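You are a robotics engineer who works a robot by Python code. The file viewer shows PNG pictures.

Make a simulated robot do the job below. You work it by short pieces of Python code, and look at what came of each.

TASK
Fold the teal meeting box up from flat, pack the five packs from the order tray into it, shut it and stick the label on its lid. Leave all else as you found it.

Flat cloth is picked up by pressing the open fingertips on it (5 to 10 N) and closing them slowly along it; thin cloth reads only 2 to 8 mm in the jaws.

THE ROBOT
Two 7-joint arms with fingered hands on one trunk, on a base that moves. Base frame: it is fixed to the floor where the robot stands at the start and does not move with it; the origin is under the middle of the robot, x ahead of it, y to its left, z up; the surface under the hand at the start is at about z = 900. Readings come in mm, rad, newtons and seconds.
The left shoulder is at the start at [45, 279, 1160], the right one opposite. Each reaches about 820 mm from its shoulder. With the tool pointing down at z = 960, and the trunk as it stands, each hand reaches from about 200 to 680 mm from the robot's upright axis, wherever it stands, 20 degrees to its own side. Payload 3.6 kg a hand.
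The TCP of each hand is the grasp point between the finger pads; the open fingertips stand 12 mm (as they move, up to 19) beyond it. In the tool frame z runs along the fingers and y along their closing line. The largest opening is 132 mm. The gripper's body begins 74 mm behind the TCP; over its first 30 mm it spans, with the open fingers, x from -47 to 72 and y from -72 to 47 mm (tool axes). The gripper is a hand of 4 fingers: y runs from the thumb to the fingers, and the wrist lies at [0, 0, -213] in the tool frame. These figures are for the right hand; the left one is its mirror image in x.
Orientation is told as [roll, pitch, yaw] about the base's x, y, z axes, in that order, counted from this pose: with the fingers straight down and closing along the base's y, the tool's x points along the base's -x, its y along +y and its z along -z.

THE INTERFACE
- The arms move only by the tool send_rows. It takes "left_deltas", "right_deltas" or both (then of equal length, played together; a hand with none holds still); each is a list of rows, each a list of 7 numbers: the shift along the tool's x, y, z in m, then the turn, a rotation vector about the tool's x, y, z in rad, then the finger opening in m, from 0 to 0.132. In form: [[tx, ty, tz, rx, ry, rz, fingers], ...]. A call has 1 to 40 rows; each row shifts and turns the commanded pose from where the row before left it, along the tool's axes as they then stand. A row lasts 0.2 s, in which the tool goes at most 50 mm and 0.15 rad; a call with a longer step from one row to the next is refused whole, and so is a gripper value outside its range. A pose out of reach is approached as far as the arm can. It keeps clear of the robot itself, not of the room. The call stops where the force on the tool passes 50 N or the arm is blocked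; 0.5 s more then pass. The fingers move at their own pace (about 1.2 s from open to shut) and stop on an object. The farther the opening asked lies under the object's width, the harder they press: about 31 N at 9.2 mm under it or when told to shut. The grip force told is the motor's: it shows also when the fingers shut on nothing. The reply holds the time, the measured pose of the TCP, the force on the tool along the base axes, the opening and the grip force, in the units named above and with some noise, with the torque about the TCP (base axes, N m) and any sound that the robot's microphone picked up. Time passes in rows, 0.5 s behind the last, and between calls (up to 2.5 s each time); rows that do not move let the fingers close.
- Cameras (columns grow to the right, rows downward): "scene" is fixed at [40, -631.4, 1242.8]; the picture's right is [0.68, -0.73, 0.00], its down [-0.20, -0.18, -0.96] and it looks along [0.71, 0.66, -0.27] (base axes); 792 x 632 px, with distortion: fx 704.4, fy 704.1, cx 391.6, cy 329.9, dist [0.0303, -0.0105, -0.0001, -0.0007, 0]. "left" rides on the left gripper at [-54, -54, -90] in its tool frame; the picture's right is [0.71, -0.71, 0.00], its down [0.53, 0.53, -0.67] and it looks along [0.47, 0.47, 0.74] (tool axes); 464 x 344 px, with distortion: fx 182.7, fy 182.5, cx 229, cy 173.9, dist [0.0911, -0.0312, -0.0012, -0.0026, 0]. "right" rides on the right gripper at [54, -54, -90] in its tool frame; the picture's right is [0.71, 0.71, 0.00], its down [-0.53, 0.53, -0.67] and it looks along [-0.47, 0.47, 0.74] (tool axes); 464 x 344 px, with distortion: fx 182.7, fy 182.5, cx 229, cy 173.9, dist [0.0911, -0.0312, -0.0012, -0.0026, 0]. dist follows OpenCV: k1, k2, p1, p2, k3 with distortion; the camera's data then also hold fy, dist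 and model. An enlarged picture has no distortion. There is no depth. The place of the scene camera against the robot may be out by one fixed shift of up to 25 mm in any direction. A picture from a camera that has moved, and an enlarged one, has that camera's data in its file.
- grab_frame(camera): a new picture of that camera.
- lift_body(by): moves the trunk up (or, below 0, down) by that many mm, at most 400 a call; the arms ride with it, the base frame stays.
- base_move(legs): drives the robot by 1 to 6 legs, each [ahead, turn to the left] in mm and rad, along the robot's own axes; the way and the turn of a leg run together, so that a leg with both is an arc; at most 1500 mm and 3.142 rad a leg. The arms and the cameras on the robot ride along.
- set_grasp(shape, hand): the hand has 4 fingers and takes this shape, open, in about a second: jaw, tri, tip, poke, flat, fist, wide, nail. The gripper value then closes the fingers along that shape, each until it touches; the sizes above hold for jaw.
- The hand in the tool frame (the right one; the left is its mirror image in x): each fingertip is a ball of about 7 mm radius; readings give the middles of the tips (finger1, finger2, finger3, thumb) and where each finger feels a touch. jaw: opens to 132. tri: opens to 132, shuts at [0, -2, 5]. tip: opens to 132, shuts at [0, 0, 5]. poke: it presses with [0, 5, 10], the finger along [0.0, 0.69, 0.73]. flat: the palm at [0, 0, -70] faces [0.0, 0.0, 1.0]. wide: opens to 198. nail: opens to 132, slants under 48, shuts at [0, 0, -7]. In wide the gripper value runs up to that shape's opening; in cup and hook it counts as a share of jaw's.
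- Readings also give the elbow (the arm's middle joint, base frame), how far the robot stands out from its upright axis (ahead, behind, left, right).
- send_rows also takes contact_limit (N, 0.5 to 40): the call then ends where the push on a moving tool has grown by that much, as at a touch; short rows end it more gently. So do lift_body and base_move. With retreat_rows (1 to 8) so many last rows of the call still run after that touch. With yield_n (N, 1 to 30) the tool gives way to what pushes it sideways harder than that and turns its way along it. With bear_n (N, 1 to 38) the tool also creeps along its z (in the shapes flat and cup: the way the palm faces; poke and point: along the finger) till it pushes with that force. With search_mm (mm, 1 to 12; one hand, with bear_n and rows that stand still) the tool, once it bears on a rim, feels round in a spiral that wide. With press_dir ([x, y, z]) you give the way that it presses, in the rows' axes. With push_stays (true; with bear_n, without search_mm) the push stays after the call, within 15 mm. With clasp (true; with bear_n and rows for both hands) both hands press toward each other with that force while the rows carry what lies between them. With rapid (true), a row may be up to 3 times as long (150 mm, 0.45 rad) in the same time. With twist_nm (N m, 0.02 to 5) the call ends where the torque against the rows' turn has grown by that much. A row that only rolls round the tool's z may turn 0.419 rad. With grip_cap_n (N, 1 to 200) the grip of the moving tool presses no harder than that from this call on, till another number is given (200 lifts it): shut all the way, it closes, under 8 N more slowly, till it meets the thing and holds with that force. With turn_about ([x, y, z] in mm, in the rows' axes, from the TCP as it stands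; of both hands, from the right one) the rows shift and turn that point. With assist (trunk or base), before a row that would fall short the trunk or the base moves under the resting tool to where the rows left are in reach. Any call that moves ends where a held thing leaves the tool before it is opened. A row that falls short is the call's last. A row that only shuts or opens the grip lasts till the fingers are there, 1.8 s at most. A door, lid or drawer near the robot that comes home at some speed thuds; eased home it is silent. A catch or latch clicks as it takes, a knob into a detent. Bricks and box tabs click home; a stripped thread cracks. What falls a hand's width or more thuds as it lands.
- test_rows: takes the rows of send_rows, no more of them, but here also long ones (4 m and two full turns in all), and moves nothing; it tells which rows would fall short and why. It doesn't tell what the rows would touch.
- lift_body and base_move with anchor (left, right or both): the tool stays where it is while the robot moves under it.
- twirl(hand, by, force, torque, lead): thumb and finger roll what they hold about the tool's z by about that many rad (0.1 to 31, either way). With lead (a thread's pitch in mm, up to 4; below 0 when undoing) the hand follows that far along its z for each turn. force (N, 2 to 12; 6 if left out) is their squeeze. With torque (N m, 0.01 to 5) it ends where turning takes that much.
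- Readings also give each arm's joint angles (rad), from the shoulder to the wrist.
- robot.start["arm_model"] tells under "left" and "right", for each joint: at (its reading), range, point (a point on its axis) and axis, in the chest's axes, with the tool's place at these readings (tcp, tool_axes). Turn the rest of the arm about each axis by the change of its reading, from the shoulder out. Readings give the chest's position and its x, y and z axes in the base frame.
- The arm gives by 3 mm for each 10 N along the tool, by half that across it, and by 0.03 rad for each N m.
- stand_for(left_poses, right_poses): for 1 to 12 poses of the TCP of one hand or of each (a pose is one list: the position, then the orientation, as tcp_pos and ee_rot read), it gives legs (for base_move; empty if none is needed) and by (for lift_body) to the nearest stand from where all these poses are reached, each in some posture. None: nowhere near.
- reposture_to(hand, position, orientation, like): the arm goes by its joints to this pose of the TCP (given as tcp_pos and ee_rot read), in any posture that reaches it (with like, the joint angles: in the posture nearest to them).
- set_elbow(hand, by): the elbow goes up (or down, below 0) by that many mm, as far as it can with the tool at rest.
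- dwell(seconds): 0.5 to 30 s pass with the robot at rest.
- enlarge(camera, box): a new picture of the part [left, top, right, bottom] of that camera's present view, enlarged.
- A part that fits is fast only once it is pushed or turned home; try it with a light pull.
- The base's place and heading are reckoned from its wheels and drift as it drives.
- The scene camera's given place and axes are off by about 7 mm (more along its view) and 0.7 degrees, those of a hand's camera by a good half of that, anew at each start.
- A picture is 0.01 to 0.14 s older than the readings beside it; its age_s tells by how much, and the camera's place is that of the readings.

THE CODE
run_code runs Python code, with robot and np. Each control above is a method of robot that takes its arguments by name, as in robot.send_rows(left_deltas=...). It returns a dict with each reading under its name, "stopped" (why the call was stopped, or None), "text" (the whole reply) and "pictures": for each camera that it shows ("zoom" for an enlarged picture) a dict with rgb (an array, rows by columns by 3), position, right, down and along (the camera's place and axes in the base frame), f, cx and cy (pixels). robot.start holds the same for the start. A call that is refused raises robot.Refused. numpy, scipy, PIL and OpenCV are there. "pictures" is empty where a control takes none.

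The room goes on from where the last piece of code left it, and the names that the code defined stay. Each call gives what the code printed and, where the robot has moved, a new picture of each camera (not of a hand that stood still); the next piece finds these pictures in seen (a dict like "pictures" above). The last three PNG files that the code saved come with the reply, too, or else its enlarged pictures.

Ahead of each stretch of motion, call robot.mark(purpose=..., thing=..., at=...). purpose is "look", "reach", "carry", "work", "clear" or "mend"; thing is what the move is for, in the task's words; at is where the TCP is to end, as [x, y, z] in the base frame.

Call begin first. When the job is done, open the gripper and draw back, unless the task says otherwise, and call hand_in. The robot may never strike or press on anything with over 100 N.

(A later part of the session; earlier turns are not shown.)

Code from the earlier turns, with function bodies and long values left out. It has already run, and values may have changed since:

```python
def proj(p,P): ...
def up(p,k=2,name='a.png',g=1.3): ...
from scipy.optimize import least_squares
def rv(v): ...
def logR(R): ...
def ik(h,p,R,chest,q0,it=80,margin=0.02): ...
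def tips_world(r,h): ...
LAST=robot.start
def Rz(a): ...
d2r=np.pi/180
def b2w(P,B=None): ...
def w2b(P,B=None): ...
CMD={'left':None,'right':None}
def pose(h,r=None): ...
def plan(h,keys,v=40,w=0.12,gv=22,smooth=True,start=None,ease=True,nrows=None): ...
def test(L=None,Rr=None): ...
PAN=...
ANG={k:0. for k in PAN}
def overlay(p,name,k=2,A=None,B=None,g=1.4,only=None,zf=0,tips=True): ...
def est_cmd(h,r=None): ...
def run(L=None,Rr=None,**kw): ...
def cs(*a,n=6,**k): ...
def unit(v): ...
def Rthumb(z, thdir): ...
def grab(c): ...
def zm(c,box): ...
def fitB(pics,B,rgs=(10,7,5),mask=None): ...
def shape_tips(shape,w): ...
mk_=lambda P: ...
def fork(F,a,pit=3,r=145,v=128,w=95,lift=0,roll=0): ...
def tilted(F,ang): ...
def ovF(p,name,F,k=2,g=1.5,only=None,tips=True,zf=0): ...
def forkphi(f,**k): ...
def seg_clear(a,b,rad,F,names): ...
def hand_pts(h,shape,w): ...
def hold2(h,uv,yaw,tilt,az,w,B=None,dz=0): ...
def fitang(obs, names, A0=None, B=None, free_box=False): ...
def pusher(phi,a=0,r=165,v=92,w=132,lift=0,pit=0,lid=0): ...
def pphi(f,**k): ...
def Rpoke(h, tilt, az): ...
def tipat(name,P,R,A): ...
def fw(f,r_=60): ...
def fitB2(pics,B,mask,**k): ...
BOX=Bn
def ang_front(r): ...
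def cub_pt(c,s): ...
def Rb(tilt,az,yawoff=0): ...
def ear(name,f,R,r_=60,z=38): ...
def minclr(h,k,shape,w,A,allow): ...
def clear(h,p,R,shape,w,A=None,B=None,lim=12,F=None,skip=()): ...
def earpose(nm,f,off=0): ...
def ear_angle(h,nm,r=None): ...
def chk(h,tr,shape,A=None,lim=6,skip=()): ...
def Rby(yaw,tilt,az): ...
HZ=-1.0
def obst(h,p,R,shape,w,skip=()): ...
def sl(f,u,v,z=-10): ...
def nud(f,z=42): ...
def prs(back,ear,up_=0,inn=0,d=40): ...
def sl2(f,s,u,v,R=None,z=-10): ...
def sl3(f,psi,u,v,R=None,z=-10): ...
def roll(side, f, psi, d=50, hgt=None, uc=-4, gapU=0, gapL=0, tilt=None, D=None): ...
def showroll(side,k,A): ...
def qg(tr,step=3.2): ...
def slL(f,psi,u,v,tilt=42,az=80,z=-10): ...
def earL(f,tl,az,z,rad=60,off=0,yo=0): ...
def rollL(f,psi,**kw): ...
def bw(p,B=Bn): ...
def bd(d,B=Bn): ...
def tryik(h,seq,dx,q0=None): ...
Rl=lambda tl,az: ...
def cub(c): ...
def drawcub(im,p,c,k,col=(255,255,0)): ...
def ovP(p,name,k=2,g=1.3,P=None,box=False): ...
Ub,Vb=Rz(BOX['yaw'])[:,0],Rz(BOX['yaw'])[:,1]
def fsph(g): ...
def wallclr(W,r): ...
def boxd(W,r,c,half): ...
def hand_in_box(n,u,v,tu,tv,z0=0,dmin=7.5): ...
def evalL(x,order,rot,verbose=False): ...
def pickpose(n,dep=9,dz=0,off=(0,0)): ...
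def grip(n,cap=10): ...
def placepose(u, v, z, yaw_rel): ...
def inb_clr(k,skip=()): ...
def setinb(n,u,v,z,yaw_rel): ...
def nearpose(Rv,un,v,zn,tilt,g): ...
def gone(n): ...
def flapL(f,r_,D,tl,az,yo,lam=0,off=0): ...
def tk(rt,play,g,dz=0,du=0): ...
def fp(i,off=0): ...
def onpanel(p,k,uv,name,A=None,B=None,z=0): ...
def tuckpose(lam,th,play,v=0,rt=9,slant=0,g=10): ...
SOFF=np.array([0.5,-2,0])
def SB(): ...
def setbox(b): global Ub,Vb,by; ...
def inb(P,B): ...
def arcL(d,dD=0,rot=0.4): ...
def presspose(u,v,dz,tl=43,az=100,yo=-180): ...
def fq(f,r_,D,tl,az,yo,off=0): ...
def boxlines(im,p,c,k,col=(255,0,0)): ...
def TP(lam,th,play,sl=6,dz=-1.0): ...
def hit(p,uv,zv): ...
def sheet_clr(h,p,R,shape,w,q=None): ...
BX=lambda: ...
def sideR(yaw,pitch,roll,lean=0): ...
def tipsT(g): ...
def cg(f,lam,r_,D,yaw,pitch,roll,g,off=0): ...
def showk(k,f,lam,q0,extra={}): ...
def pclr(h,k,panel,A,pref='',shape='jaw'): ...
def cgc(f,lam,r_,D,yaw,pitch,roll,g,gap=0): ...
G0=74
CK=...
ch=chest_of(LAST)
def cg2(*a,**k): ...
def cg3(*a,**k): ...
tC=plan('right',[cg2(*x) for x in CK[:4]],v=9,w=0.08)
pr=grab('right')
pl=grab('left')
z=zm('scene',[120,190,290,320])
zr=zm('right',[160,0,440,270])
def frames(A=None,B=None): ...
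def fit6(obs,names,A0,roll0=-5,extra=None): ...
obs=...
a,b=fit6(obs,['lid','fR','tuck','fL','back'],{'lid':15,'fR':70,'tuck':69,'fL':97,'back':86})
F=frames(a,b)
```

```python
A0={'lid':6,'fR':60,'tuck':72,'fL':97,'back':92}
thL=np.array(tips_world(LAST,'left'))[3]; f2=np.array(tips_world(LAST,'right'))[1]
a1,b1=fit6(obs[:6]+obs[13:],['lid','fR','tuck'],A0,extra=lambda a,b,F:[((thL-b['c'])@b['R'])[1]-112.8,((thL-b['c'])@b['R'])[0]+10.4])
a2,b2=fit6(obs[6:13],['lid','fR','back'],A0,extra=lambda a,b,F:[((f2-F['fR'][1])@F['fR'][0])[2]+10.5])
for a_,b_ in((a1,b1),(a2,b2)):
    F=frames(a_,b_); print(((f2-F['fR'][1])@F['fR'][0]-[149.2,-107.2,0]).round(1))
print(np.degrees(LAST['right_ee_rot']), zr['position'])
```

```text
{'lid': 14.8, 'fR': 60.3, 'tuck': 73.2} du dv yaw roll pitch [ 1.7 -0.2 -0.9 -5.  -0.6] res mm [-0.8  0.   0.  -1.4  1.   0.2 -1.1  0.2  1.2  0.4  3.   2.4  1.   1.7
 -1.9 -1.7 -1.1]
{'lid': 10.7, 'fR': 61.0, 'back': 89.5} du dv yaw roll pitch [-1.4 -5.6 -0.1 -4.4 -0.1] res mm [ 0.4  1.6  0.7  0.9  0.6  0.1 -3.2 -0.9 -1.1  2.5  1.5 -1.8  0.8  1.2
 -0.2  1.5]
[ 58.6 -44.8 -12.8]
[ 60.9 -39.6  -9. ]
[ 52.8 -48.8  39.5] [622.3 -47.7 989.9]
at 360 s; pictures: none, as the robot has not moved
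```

```python
ANG.update(back=90,tuck=72)
DV=-3.0
def cgs(f,lam,r_,D,yaw,pitch,roll,g,off=0):
    p,R,g=cg3(f,lam,r_,D,yaw,pitch,roll,g,off); return (p+DV*Vb,R,g)
def BR(): return dict(c=BOX['c']+DV*Vb,yaw=BOX['yaw'])
def show2(x,q):
    k=cgs(*x); A={'fR':x[0],'lid':x[1]}; q,e1,e2=ik('right',k[0],k[1],ch,q); Rl,t=frames(A,BR())['lid']
    f3=(k[0]+k[1]@tipsT(k[2])['f3']-t)@Rl-[149.2,0,0]
    print(x[:2],k[0].round(),'f3',f3.round(),np.round(q,1).tolist(),'e%.0f'%e1,sheet_clr('right',k[0],k[1],'jaw',k[2],q)[0],obst('right',k[0],k[1],'jaw',k[2])[0],'|',cs('right',k[0],k[1],'jaw',k[2],A,BR(),lim=12,n=8)); return q
G1=74
CK2=[(64,9,58,42,16,24,8,G1),(82,6,57,42,19,26,18,G1),(98,5,56.5,42,20,27,27,G1),(98,22,56.5,42,20,28,27,G1),(98,40,57,42,20,29,26,G1)]
q=np.array(LAST['right_joint angles'])
for x in CK2: q=show2(x,q)
print(pose('right')[0])
```

```text
(64, 9) [ 588.   58. 1010.] f3 [  66. -113.  -25.] [1.0, 0.9, -0.7, 1.4, 2.2, -1.3, -2.3] e0 47 48 | f2.tip-fR:0 f2.D-fR:2 f2.M-fR:12
(82, 6) [ 588.   75. 1015.] f3 [ 74. -95. -14.] [1.0, 0.9, -0.7, 1.4, 2.2, -1.3, -2.4] e0 36 68 | f2.tip-fR:0 f2.D-fR:3 f3.tip-lid:4 f3.D-lid:6 f3.tip-fR:10 f3.D-fR:11 f3.M-lid:12
(98, 5) [ 589.   90. 1020.] f3 [ 82. -79.  -6.] [1.0, 0.8, -0.7, 1.3, 2.2, -1.4, -2.5] e0 32 91 | f3.tip-lid:-4 f3.D-lid:-3 f2.tip-fR:0 f1.tip-oR:2 f3.M-lid:2 f1.tip-sR:3 f2.D-fR:4 f1.tip-eBR:5
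(98, 22) [ 576.   92. 1017.] f3 [ 81. -79.  -6.] [1.0, 0.9, -0.7, 1.6, 2.0, -1.2, -2.6] e0 53 109 | f3.tip-lid:-4 f3.D-lid:-3 f2.tip-fR:-0 f1.tip-oR:1 f3.M-lid:2 f1.tip-sR:3 f1.tip-eBR:4 f2.D-fR:4
(98, 40) [ 563.   92. 1010.] f3 [ 81. -79.  -6.] [0.9, 1.0, -0.7, 1.9, 1.8, -1.0, -2.6] e0 80 122 | f3.tip-lid:-4 f3.D-lid:-2 f2.tip-fR:-0 f1.tip-oR:2 f3.M-lid:2 f1.tip-eBR:4 f1.tip-sR:4 f2.D-fR:4
[ 587.8   66.5 1026. ]
at 360 s; pictures: none, as the robot has not moved
```

```python
CK2=[(64,9,58,42,15,26,8,G1),(82,6,57,42,15,31,15,G1),(98,5,56.5,42,15,35,20,G1),(98,22,56.5,42,15,35,20,G1),(98,40,57,42,15,35,20,G1)]
q=np.array(LAST['right_joint angles'])
for x in CK2: q=show2(x,q)
tC=plan('right',[cgs(*x) for x in CK2[:3]],v=7,w=0.06); print(len(tC)); test(Rr=tC)
```

```text
(64, 9) [ 588.   56. 1010.] f3 [  66. -114.  -26.] [1.0, 0.9, -0.7, 1.5, 2.2, -1.2, -2.3] e0 52 52 | f2.tip-fR:0 f2.D-fR:2 f2.M-fR:11
(82, 6) [ 587.   69. 1014.] f3 [ 71. -98. -17.] [1.0, 0.9, -0.7, 1.5, 2.2, -1.2, -2.3] e0 53 70 | f2.tip-fR:0 f2.D-fR:2 f3.tip-lid:7 f3.D-lid:8 f3.tip-fR:11 f3.D-fR:12
(98, 5) [ 588.   82. 1018.] f3 [ 74. -83. -11.] [1.1, 0.9, -0.8, 1.5, 2.1, -1.3, -2.3] e0 52 88 | f2.tip-fR:0 f3.tip-lid:2 f3.D-lid:3 f2.D-fR:3 f3.M-lid:8
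(98, 22) [ 576.   84. 1015.] f3 [ 74. -83. -11.] [1.0, 1.0, -0.8, 1.7, 1.9, -1.0, -2.3] e0 72 103 | f2.tip-fR:-0 f3.tip-lid:2 f3.D-lid:3 f2.D-fR:3 f3.M-lid:8
(98, 40) [ 563.   85. 1008.] f3 [ 74. -83. -11.] [0.9, 1.1, -0.8, 2.0, 1.7, -0.8, -2.3] e0 94 113 | f2.tip-fR:0 f3.tip-lid:2 f3.D-lid:3 f2.D-fR:3 f2.tip-sR:7 f2.D-sR:7 f3.M-lid:8 f2.tip-iR:9
10
every row is in reach
right fingertips at the last pose, as now bent (base frame): [[576.0, 61.0, 983.0], [545.0, 90.0, 1029.0], [600.0, 111.0, 1049.0], [629.0, 81.0, 1005.0]]
at 360 s; pictures: scene
```

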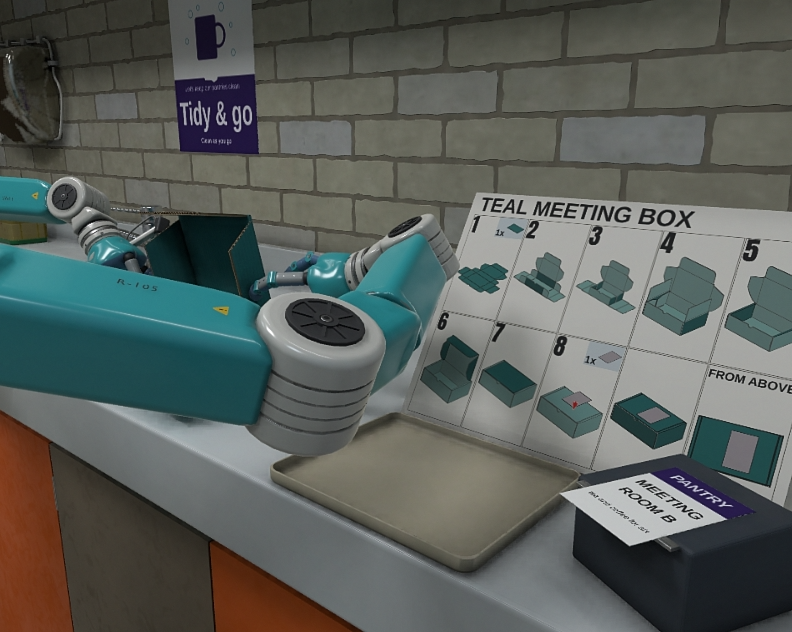

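```python
CK2=[(64,9,57.5,42,15,26,8,G1),(82,6,56,42,15,31,15,G1),(98,5,55,42,15,35,20,G1)]
tC=plan('right',[cgs(*x) for x in CK2],v=6,w=0.06)
robot.mark(purpose='work',thing='right lid flap of the teal meeting box',at=[float(x) for x in tC[-1][0]])
r=run(Rr=tC); print(LAST['left_contact_force'],w2b(np.array(tips_world(LAST,'left'))[3]))
A={'lid':5,'fR':98}
z=zm('scene',[70,160,340,430]); overlay(z,'a.png',k=1,A=A,B=SB())
zr=zm('right',[160,0,440,290]); up(zr,2,'c.png',1.9); overlay(zr,'b.png',k=2,g=1.9,A=A,B=BR(),only=('base','oR','sR','fR','lid','back'));
```

```text
t 362.4 stopped: None
  right [ 589.    81.7 1019.1] [ 24.6 -50.   65.1] F [ 0.5 -2.2 -0.2] T [0.05, 0.04, 0.05] w 73.4 g 0.0 q [1.07, 0.9, -0.77, 1.48, 2.11, -1.26, -2.28]
   | left_touch: [-, -, -, [-0.4, 0.4, 8.6]]
   | right_touch: [-, [-4.2, 44.9, 13.4], -, -]
   | right joints allow a turn about the tool's z of: [5.76, -0.698]
   err right [ 0.8 -0.5  2.8] [0.3 0.2 0.2]
[-2.1, -1.2, 28.7] [ -9.2 115.   75.5]
at 362 s; pictures: scene, right, a.png, c.png, b.png
```

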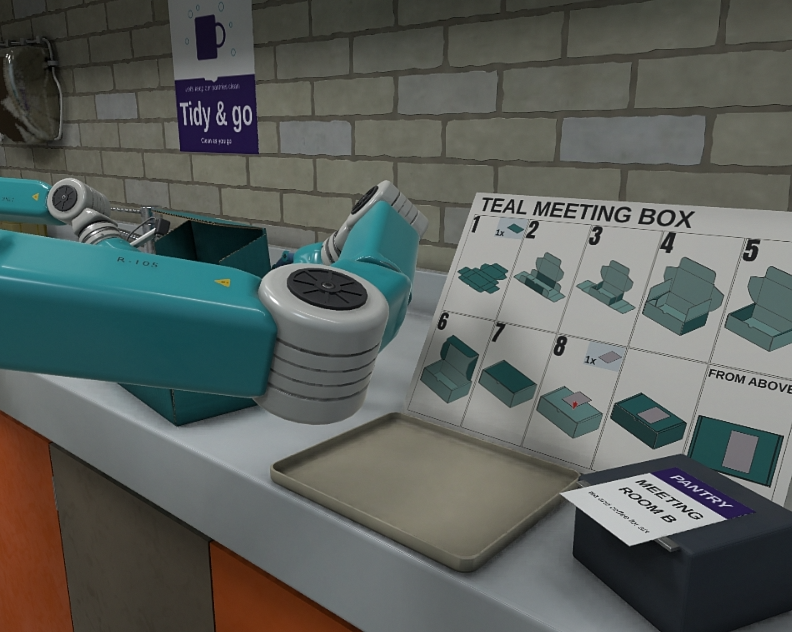

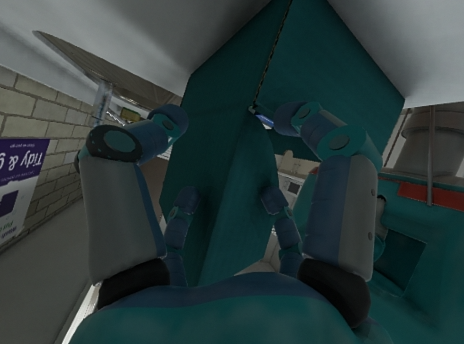

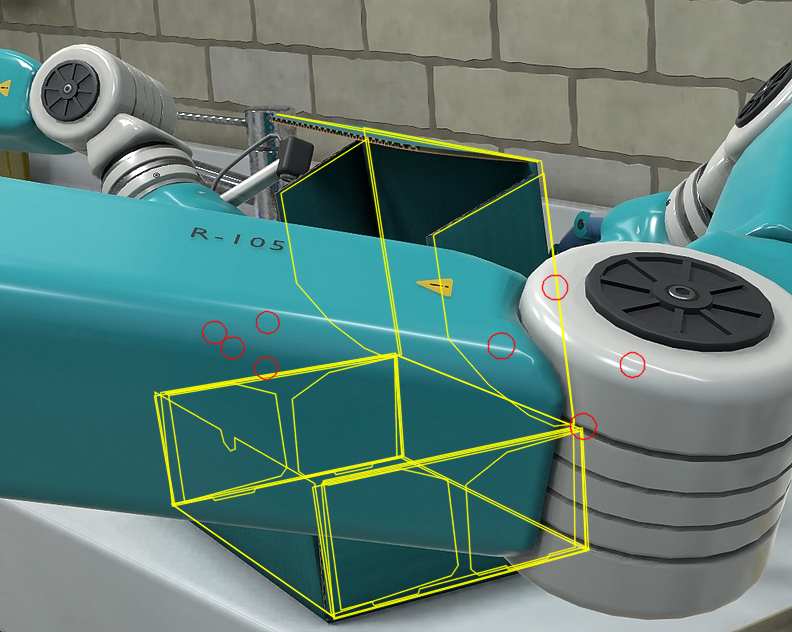

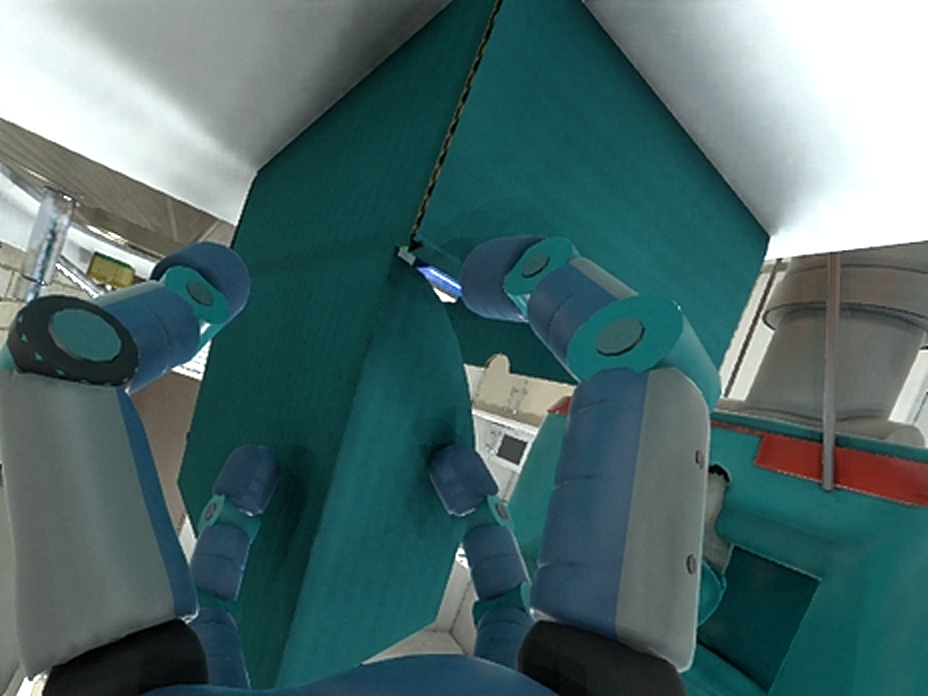

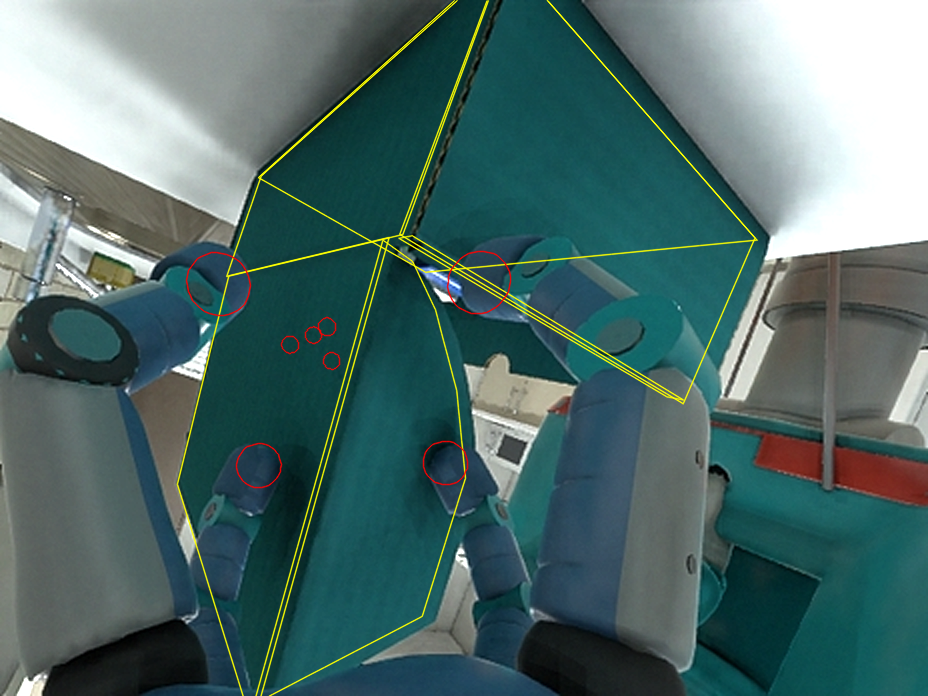

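```python
z1=zm('scene',[140,195,290,275]); up(z1,1,'a.png',1.5)
z2=zm('scene',[105,365,265,440]); up(z2,1,'b.png',1.5)
pl=grab('left'); overlay(pl,'c.png',k=2,g=1.6,A={'lid':5},only=('base','oL','sL','fL','lid','front'))
```

```text
at 362 s; pictures: a.png, b.png, c.png
```

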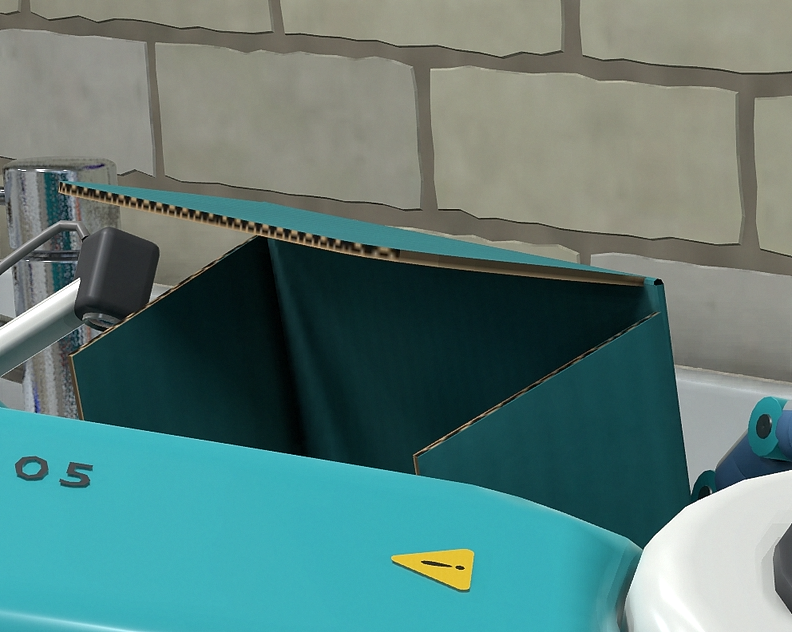

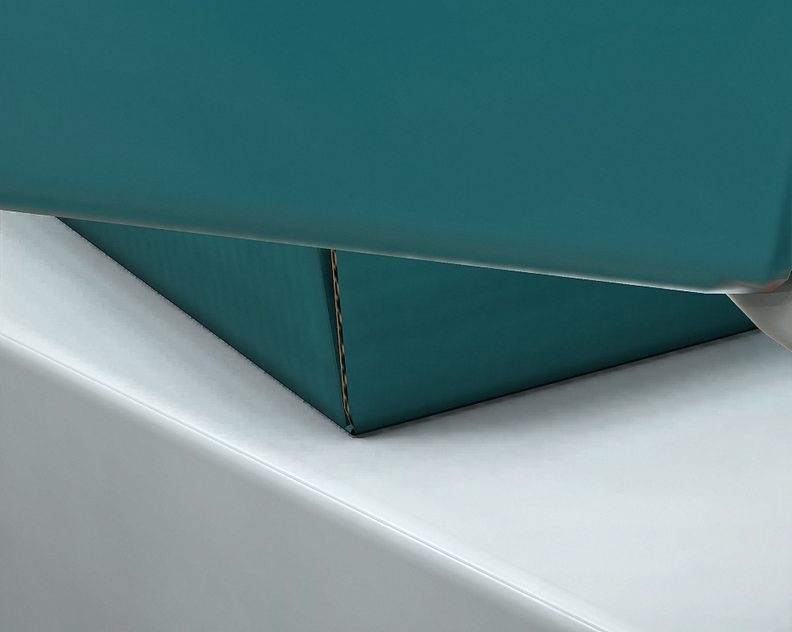

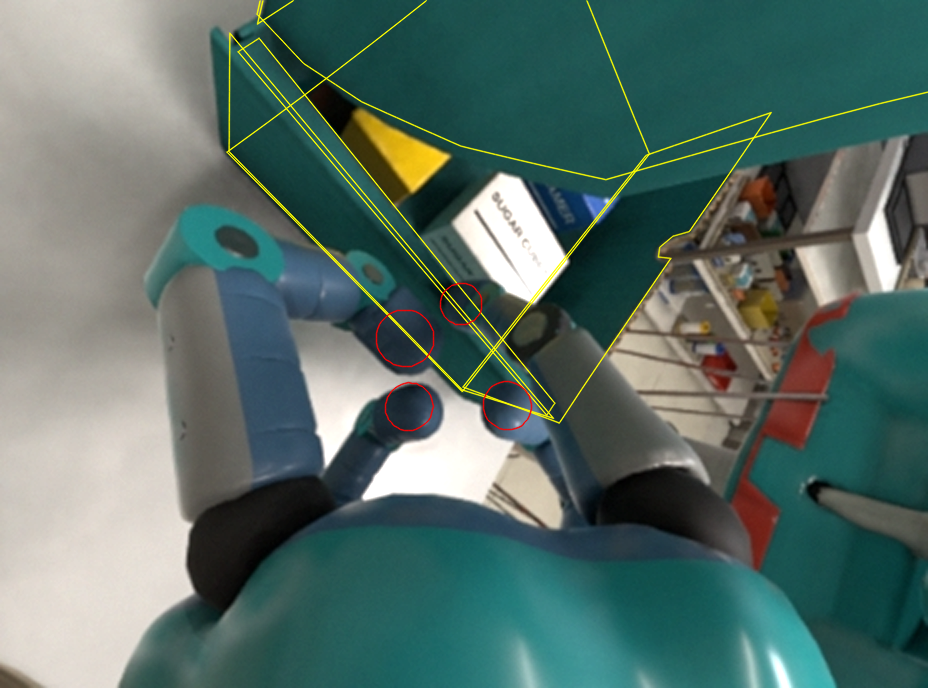

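```python
obsS=[(z1,1,'tuck',(366,92,-1.5),(61,187),1),(z1,1,'lid',(300.26,-107.2,-1.5),(659,282),1),(z1,1,'fR',(271.07,-172.43,-1.5),(416,456),1),(z1,1,'fL',(271.07,172.43,-1.5),(74,355),1),(z2,1,'base',(-77.5,-118.5,-3),(355,435),1),(pl,2,'oL',(76.87,190.5,-3),(213,28),0)]
thL=np.array(tips_world(LAST,'left'))[3]; f2=np.array(tips_world(LAST,'right'))[1]
A0={'lid':5,'fR':97,'tuck':74,'fL':97,'back':88}
a1,b1=fit6(obsS,['lid','fR','tuck'],A0,roll0=0,extra=lambda a,b,F:[((thL-b['c'])@b['R'])[1]-112.8,((thL-b['c'])@b['R'])[0]+10.4,b['R'][2,1]*500])
obsR=[(zr,2,'base',(79.5,116,-2),(258,172),0),(zr,2,'base',(-77,-119.3,-2),(769,237),0),(zr,2,'oR',(76.87,-190.5,-3),(414,236),0),(zr,2,'fR',(271.07,-172.43,-3),(433,622),0),(zr,2,'lid',(302,107.2,-3),(178,481),0)]
a2,b2=fit6(obsR,['lid','fR'],A0,roll0=0,extra=lambda a,b,F:[((f2-F['fR'][1])@F['fR'][0])[2]+10.3,b['R'][2,1]*500])
for a_,b_ in((a1,b1),(a2,b2)):
    F=frames(a_,b_); print(((f2-F['fR'][1])@F['fR'][0]-[149.2,-107.2,0]).round(1),((np.array(tips_world(LAST,'right'))[2]-F['lid'][1])@F['lid'][0]-[149.2,0,0]).round(1),b_['c'],np.degrees(b_['yaw']))
```

```text
{'lid': 5.7, 'fR': 96.2, 'tuck': 75.3} du dv yaw roll pitch [ 1.8  1.5 -1.  -0.  -0.2] res mm [-0.4 -0.   0.4 -0.1 -0.1  0.2  0.7  0.6 -0.4  0.3 -0.3  0.5 -0.6  0.5
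 -0.3 -0.3]
{'lid': 5.9, 'fR': 97.8} du dv yaw roll pitch [-2.  -3.3  0.  -0.   0.3] res mm [ 0.6  0.6 -0.5  0.4 -1.2  0.3  0.3 -1.2 -1.2  3.8  1.   0.9 -0.2]
[ 58.3 -36.7 -12.5] [ 74.4 -88.4 -14.8] [528.  207.9 902.6] -6.88687802237896
[ 58.9 -38.1  -9.4] [ 75.3 -85.  -13.9] [525.8 203.2 902.6] -5.907441696534591
at 362 s; pictures: none, as the robot has not moved
```

```python
bR=dict(c=0.3*b1['c']+0.7*b2['c'],yaw=0.5*(b1['yaw']+b2['yaw'])); setbox(dict(c=b1['c']+SOFF,yaw=b1['yaw'])); ANG['tuck']=75
Fl=frames({'lid':0},bR)['lid']; HP=Fl[0]@np.array([149.2,-100,HZ])+Fl[1]; HA=-Fl[0][:,1]
p0,R0=pose('right')
def lidarc(d,dr=0,p0=p0,R0=R0):
    Q=rv(HA*d*d2r); rad=(p0-HP)-HA*((p0-HP)@HA); return (HP+Q@(p0-HP-dr*unit(rad)),Q@R0,G1)
tD=plan('right',[lidarc(d,d/12) for d in (7,14,21)],v=5,w=0.05); print(len(tD),tD[-1][0]); test(Rr=tD)
robot.mark(purpose='work',thing='lid of the teal meeting box',at=[float(x) for x in lidarc(38,3)[0]])
r=run(Rr=tD); print(LAST['left_contact_force'],w2b(np.array(tips_world(LAST,'left'))[3]))
A={'lid':24,'fR':97}
z=zm('scene',[70,160,340,430]); overlay(z,'a.png',k=1,A=A,B=SB())
zr=zm('right',[160,0,440,290]); up(zr,2,'c.png',1.9); overlay(zr,'b.png',k=2,g=1.9,A=A,B=bR,only=('base','oR','sR','fR','lid','back'));
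```

```text
10 [ 573.6   83.4 1014.1]
every row is in reach
right fingertips at the last pose, as now bent (base frame): [[575.0, 61.0, 976.0], [531.0, 92.0, 1006.0], [574.0, 114.0, 1044.0], [617.0, 83.0, 1014.0]]
t 364.6 stopped: None
  right [ 574.1   81.4 1013.5] [ -8.8 -52.1  90.9] F [ 2.5 -3.1  2.8] T [0.07, 0.1, -0.02] w 74.2 g 0.0 q [0.98, 1.03, -0.75, 1.79, 1.89, -1.0, -2.32]
   | left_touch: [-, -, -, [-0.5, 2.2, 8.7]]
   | right_touch: [-, [-4.0, 45.8, 12.7], [-43.0, 5.0, 6.7], -]
   | right joints allow a turn about the tool's z of: [5.934, -0.698]
   err right [ 0.5 -2.  -0.6] [ 20.6 -28.   84.1]
[-0.8, -2.9, 29.6] [-11.2 117.2  74.6]
at 365 s; pictures: scene, right, a.png, c.png, b.png
```

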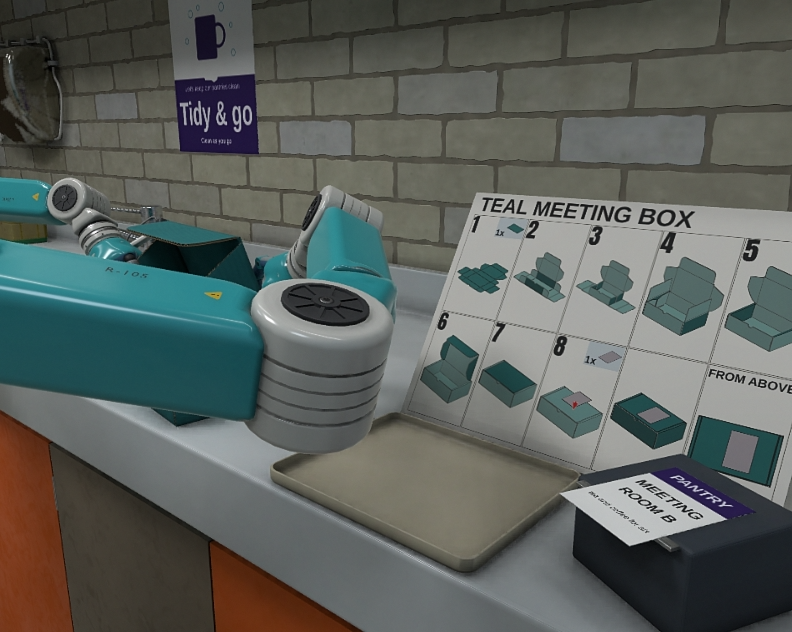

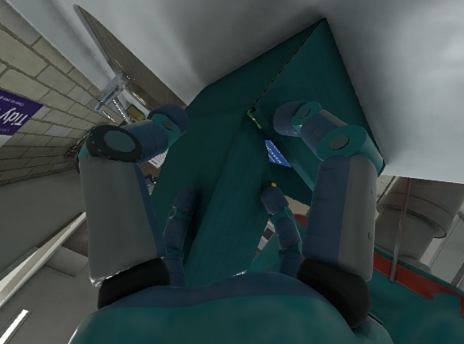

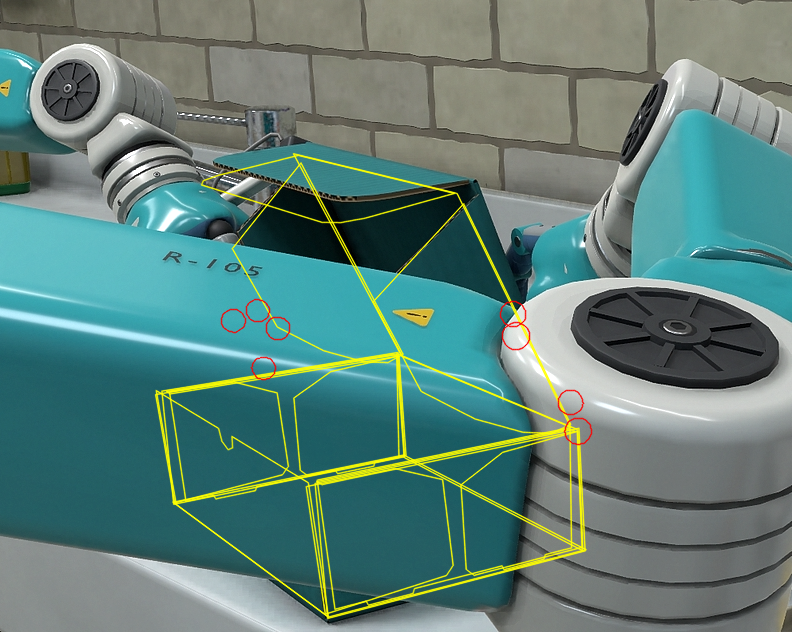

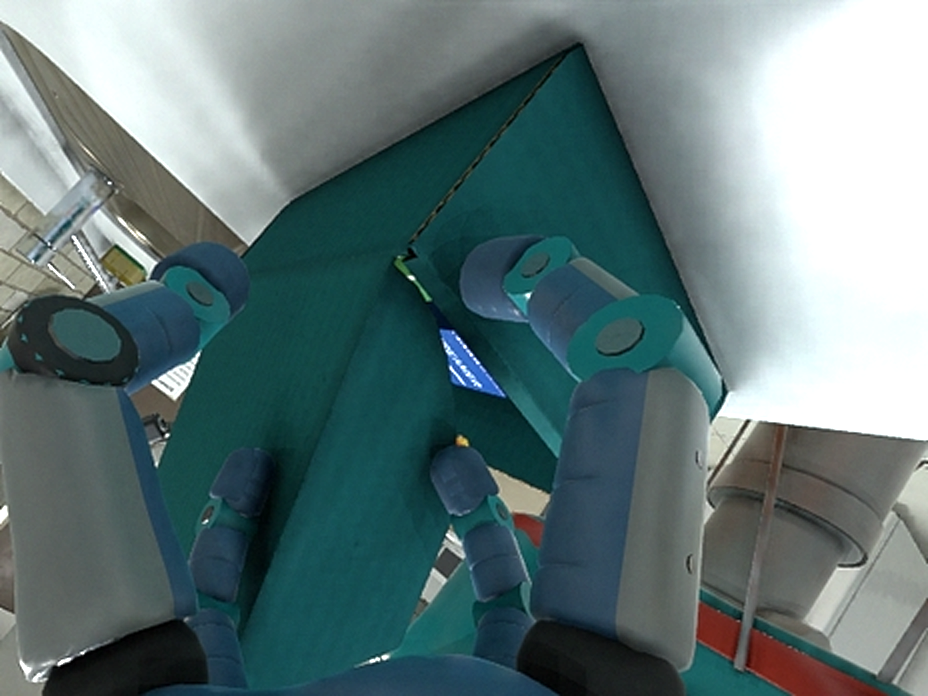

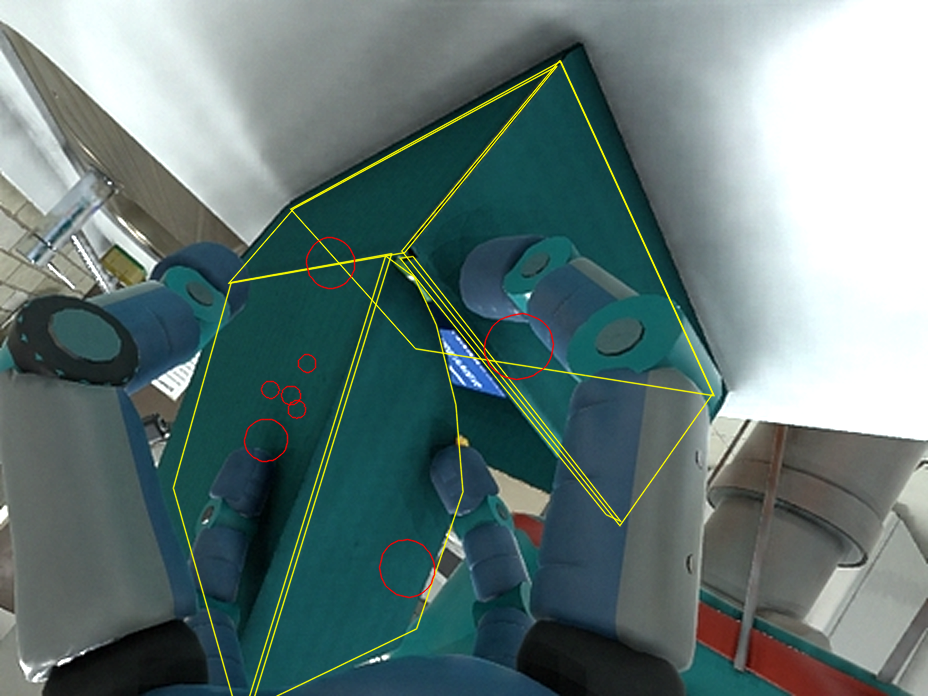

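```python
R0=np.diag([-1.,1,-1])
for h in('left','right'): CMD[h]=est_cmd(h)
print(pose('right')[0],np.degrees(logR(pose('right')[1]@tD[-1][1].T)))
z1=zm('scene',[115,205,275,290]); up(z1,1,'a.png',1.5)
pl=grab('left'); overlay(pl,'c.png',k=2,g=1.6,A={'lid':20},only=('base','oL','sL','fL','lid','front'))
print(w2b(np.array(tips_world(LAST,'left'))[3]))
```

```text
[ 574.1   81.4 1013.5] [ 0.1  0.1 -0.4]
[ -9.6 112.6  76.2]
at 365 s; pictures: a.png, c.png
```

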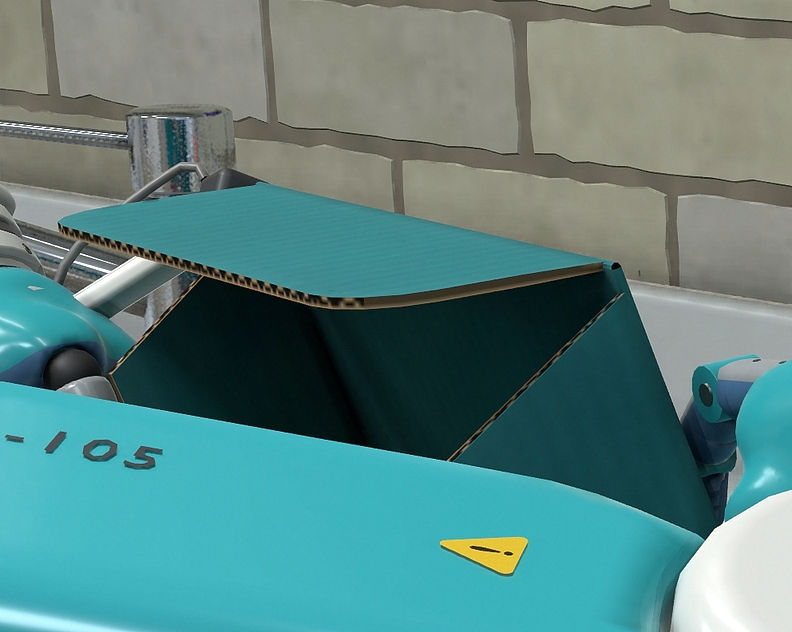

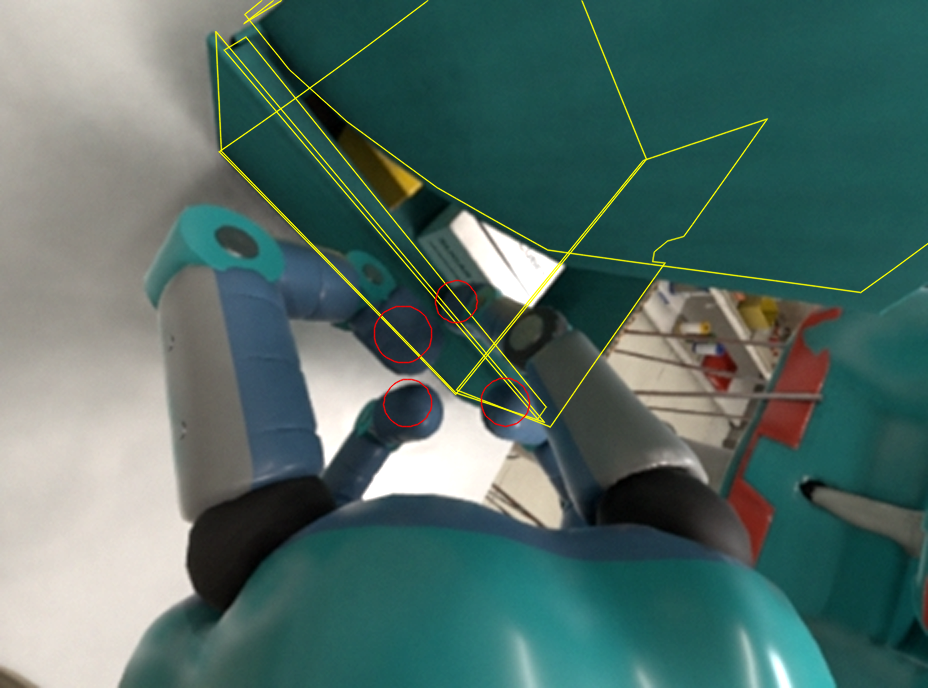

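```python
thL=np.array(tips_world(LAST,'left'))[3]; TR=np.array(tips_world(LAST,'right')); f2=TR[1]
obsR=[(zr,2,'base',(79.5,116,-2),(290,202),0),(zr,2,'base',(-77,-119.3,-2),(729,393),0),(zr,2,'base',(77.5,-119.3,-2),(582,43),0),(zr,2,'oR',(76.87,-190.5,-3),(413,249),0),(zr,2,'fR',(271.07,-172.43,-3),(402,642),0)]
A0={'lid':20,'fR':99,'tuck':74,'fL':97,'back':90}
a2,b2=fit6(obsR,['lid','fR'],A0,roll0=0,extra=lambda a,b,F:[((f2-F['fR'][1])@F['fR'][0])[2]+10.0,((TR[2]-F['lid'][1])@F['lid'][0])[2]+10.0,b['R'][2,1]*500])
obsS=[(z1,1,'tuck',(366,92,-1.5),(60,228),1),(z1,1,'lid',(300.26,-107.2,-1.5),(617,267),1),(z1,1,'fL',(271.07,172.43,-1.5),(111,374),1),(z,1,'base',(-77.5,-118.5,-3),(329,623),1),(pl,2,'oL',(76.87,190.5,-3),(208,36),0)]
a1,b1=fit6(obsS,['lid','tuck'],A0,roll0=0,extra=lambda a,b,F:[((thL-b['c'])@b['R'])[1]-112.8,((thL-b['c'])@b['R'])[0]+10.4,b['R'][2,1]*500])
F=frames(a2,b2); print(((f2-F['fR'][1])@F['fR'][0]-[149.2,-107.2,0]).round(1),((TR[2]-F['lid'][1])@F['lid'][0]-[149.2,0,0]).round(1),b2['c'],np.degrees(b2['yaw']))
```

```text
{'lid': 20.8, 'fR': 99.5} du dv yaw roll pitch [-1.1 -6.3  0.2  0.  -0.1] res mm [ 0.1 -0.3  0.4  0.4 -0.1  0.3  0.1  0.5  0.9 -0.1 -0.2 -0.8  1.6  0.4]
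{'lid': 19.6, 'tuck': 75.2} du dv yaw roll pitch [-0.3 -0.2  0.  -0.  -0.1] res mm [-0.3  0.1  0.3 -0.3  1.2  0.9 -0.4  0.4 -0.4  0.  -0.4 -0.   1.2 -0.2]
[ 51.9 -41.9 -10.8] [ 74.6 -83.1  -8.4] [526.6 201.7 902.5] -6.677954446685285
at 365 s; pictures: none, as the robot has not moved
```

```python
bR=dict(c=b2['c'].copy(),yaw=b2['yaw'])
Fl=frames({'lid':20.8},bR)['lid']; pm,Rm=pose('right'); pc,Rc=CMD['right']
T3=tipsT(G1)['f3']; L3=(pm+Rm@T3-Fl[1])@Fl[0]; print(L3-[149.2,0,0])
HA=-Fl[0][:,1]
def f3pose(lam,dlean,yawx=0,pitx=0,off=0,dr=0,dv=0):
    Rl,t=frames({'lid':lam},bR)['lid']; ball=Rl@(L3+[dr,dv,-off])+t
    R=rv(Rl[:,0]*-yawx*d2r)@rv(HA*dlean*d2r)@Rm
    R=rv(Ub*-pitx*d2r)@R
    return (ball-R@T3,R,G1)
DK=[(29,8,0,0),(37,15.5,0,0),(42,17,-10,3),(50,18,-17,8),(60,19,-20,14)]
q=np.array(LAST['right_joint angles'])
for x in DK:
    k=f3pose(*x); A={'lid':x[0],'fR':99 if x[0]<38 else 90}; q,e1,e2=ik('right',k[0],k[1],ch,q)
    print(x,k[0].round(),w2b(k[0]+k[1]@tipsT(G1)['f2']).round(),np.round(q,1).tolist(),sheet_clr('right',k[0],k[1],'jaw',G1,q)[0],cs('right',k[0],k[1],'jaw',G1,A,bR,lim=14,n=8))
```

```text
[ 73.5 -83.2  -8.6]
(29, 8, 0, 0) [ 569.   82. 1011.] [  13. -117.   95.] [0.9, 1.1, -0.8, 1.9, 1.8, -0.9, -2.3] 86 f3.tip-lid:-1 f3.D-lid:-0 f2.tip-fR:1 f3.M-lid:3 f2.D-fR:4 f3.M-fR:8 f3.P-lid:9 f3.P-fR:10
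(37, 15.5, 0, 0) [ 563.   83. 1007.] [  10. -117.   86.] [0.9, 1.1, -0.8, 2.0, 1.7, -0.8, -2.3] 96 f3.tip-lid:-1 f3.D-lid:-0 f2.tip-fR:1 f3.M-lid:3 f2.D-fR:4 f2.tip-sR:6 f2.D-sR:6 f2.tip-iR:8
(42, 17, -10, 3) [ 563.   80. 1010.] [  10. -128.   88.] [1.0, 1.1, -0.8, 1.9, 1.7, -1.0, -2.5] 92 f3.tip-lid:-1 f3.D-lid:0 f2.tip-fR:5 f3.M-lid:6 f2.tip-sR:8 f2.D-fR:8 f2.tip-oR:9 f2.D-sR:11
(50, 18, -17, 8) [ 557.   78. 1010.] [   6. -137.   89.] [1.2, 1.0, -0.9, 1.9, 1.7, -1.2, -2.4] 101 f3.tip-lid:-1 f3.D-lid:1 f3.M-lid:10
(60, 19, -20, 14) [ 548.   76. 1007.] [  -2. -142.   88.] [1.3, 1.0, -1.0, 1.9, 1.6, -1.3, -2.3] 117 f3.tip-lid:-1 f3.D-lid:1 f3.M-lid:12
at 365 s; pictures: none, as the robot has not moved
```

```python
off_cmd=pc-pm
def f3c(*a,**k): p,R,g=f3pose(*a,**k); return (p+off_cmd,R,g)
tD=plan('right',[f3c(29,8),f3c(38,16)],v=5,w=0.05)
r=run(Rr=tD); print(LAST['left_contact_force'],w2b(np.array(tips_world(LAST,'left'))[3]))
A={'lid':38,'fR':99}
z=zm('scene',[70,160,340,430]); overlay(z,'a.png',k=1,A=A,B=SB())
zr=zm('right',[160,0,440,290]); up(zr,2,'c.png',1.9); overlay(zr,'b.png',k=2,g=1.9,A=A,B=bR,only=('base','oR','sR','fR','lid','back'));
```

```text
t 366.5 stopped: None
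  right [ 562.5   84.1 1008.3] [-32.7 -47.4 109.1] F [ 1.5 -2.3  2.9] T [0.12, 0.07, -0.03] w 73.6 g 0.1 q [0.9, 1.1, -0.75, 1.99, 1.65, -0.81, -2.33]
   | left_touch: [-, -, -, [-1.6, 1.1, 7.7]]
   | right_touch: [-, [-4.1, 44.7, 12.7], [-43.9, 4.9, 7.7], -]
   | right joints allow a turn about the tool's z of: [5.411, -0.524]
   err right [0.3 0.4 2.2] [ 0.  -0.  -0.1]
[-0.4, -4.2, 29.7] [ -9.7 112.5  76.3]
at 366 s; pictures: scene, right, a.png, c.png, b.png
```

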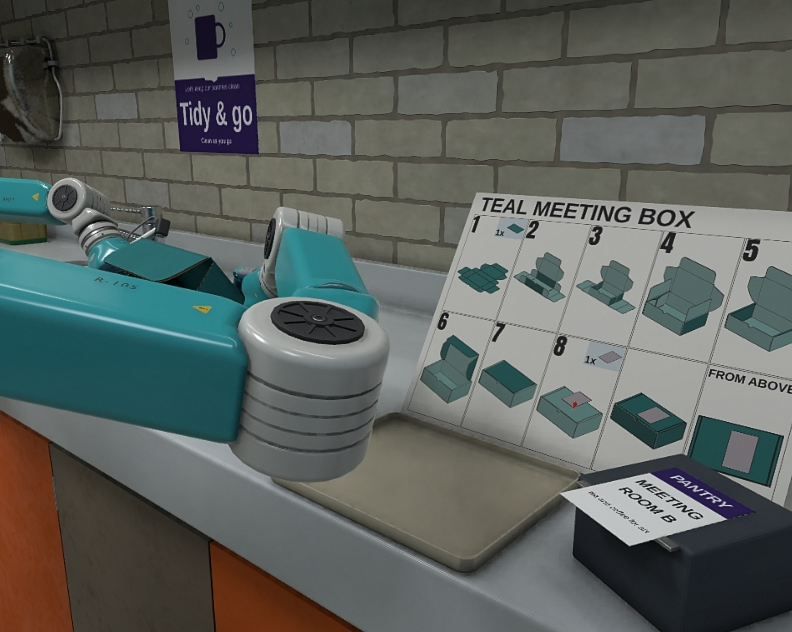

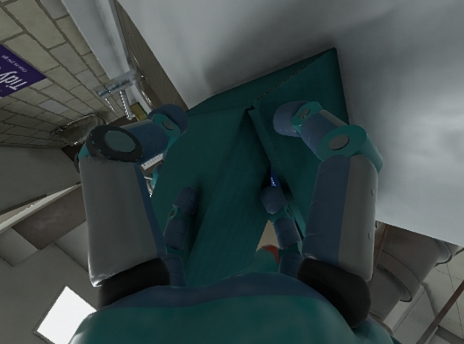

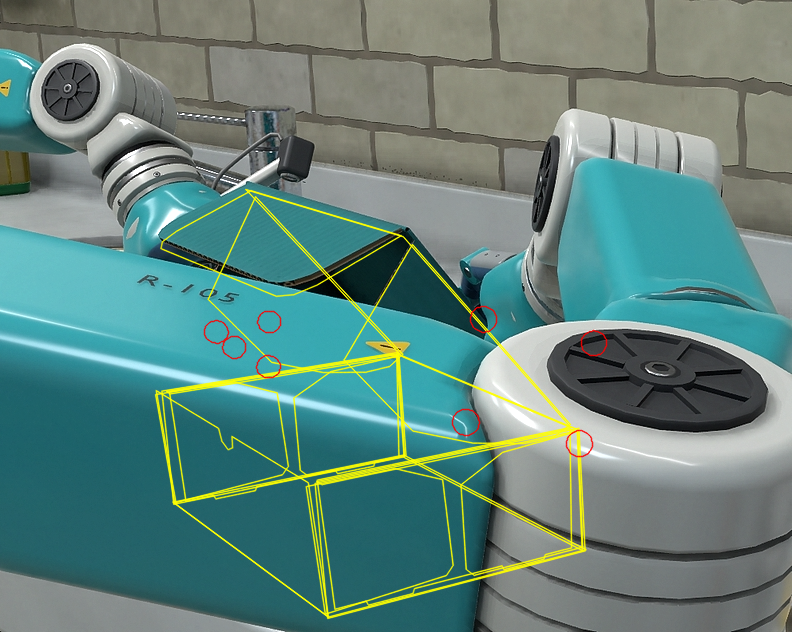

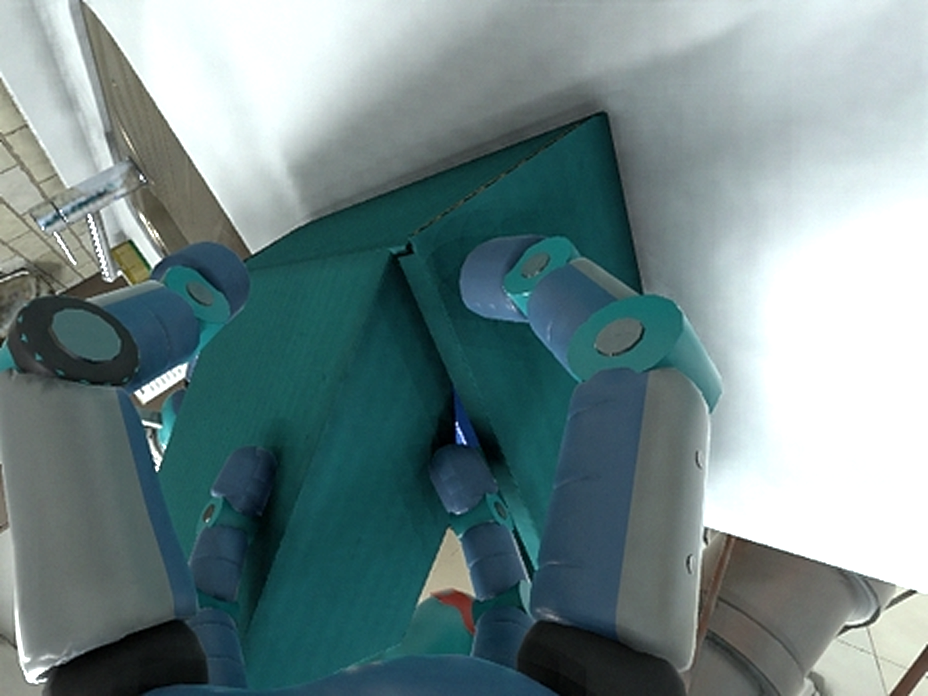

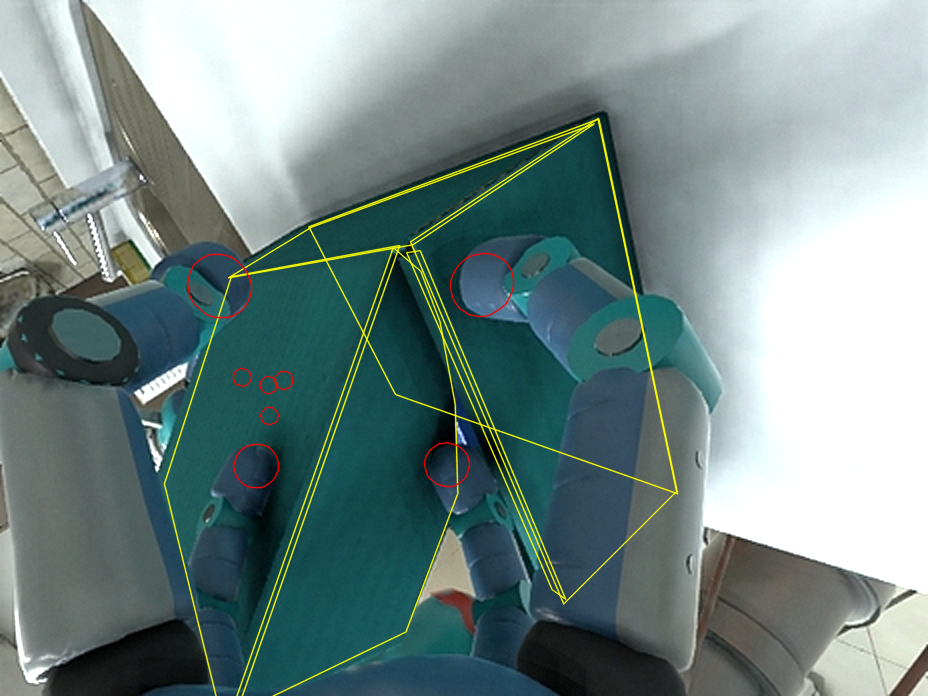

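```python
DK=[(42,17.5,-3,1),(46,18,-12,4),(52,18,-17,8),(62,19,-20,14)]
for x in DK:
    k=f3pose(*x); print(x,w2b(k[0]+k[1]@tipsT(G1)['f2']).round(),cs('right',k[0],k[1],'jaw',G1,{'lid':x[0],'fR':90},bR,lim=10,n=8))
tD=plan('right',[f3c(*x) for x in DK],v=5,w=0.06); print(len(tD))
robot.mark(purpose='work',thing='lid of the teal meeting box',at=[float(x) for x in tD[-1][0]])
r=run(Rr=tD); print(LAST['left_contact_force'],w2b(np.array(tips_world(LAST,'left'))[3]))
A={'lid':60,'fR':90}
z=zm('scene',[70,200,340,430]); overlay(z,'a.png',k=1,A=A,B=SB())
zr=zm('right',[160,0,440,290]); up(zr,2,'c.png',1.9); pl=grab('left'); overlay(pl,'b.png',k=2,g=1.6,A=A,only=('base','oL','sL','fL','lid','front','tuck'));
```

```text
(42, 17.5, -3, 1) [   7. -120.   83.] f2.tip-fR:-2 f3.tip-lid:-1 f3.D-lid:0 f2.D-fR:1 f2.tip-sR:3 f2.D-sR:3 f2.tip-oR:5 f3.M-lid:5
(46, 18, -12, 4) [   8. -130.   86.] f3.tip-lid:-1 f3.D-lid:0 f3.M-lid:8 f2.tip-fR:8 f2.tip-sR:8 f2.tip-oR:9
(52, 18, -17, 8) [   4. -137.   88.] f3.tip-lid:-1 f3.D-lid:1
(62, 19, -20, 14) [  -4. -142.   86.] f3.tip-lid:-1 f3.D-lid:2
13
t 369.3 stopped: None
  right [ 546.1   77.2 1004.7] [-17.9 -18.9 111.2] F [ 2.4 -0.3  3.5] T [0.1, 0.05, -0.05] w 72.8 g 0.1 q [1.25, 1.02, -0.95, 1.94, 1.58, -1.3, -2.3]
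   | left_touch: [-, -, -, [-0.9, 2.2, 8.2]]
   | right_touch: [-, -, [-43.6, 4.2, 12.8], -]
   | right joints allow a turn about the tool's z of: [5.236, -0.698]
   err right [-0.2 -0.1 -0.1] [ 0.4 -0.1 -0.2]
[-1.5, -4.3, 29.4] [ -9.8 112.9  76.2]
at 369 s; pictures: scene, right, a.png, c.png, b.png
```

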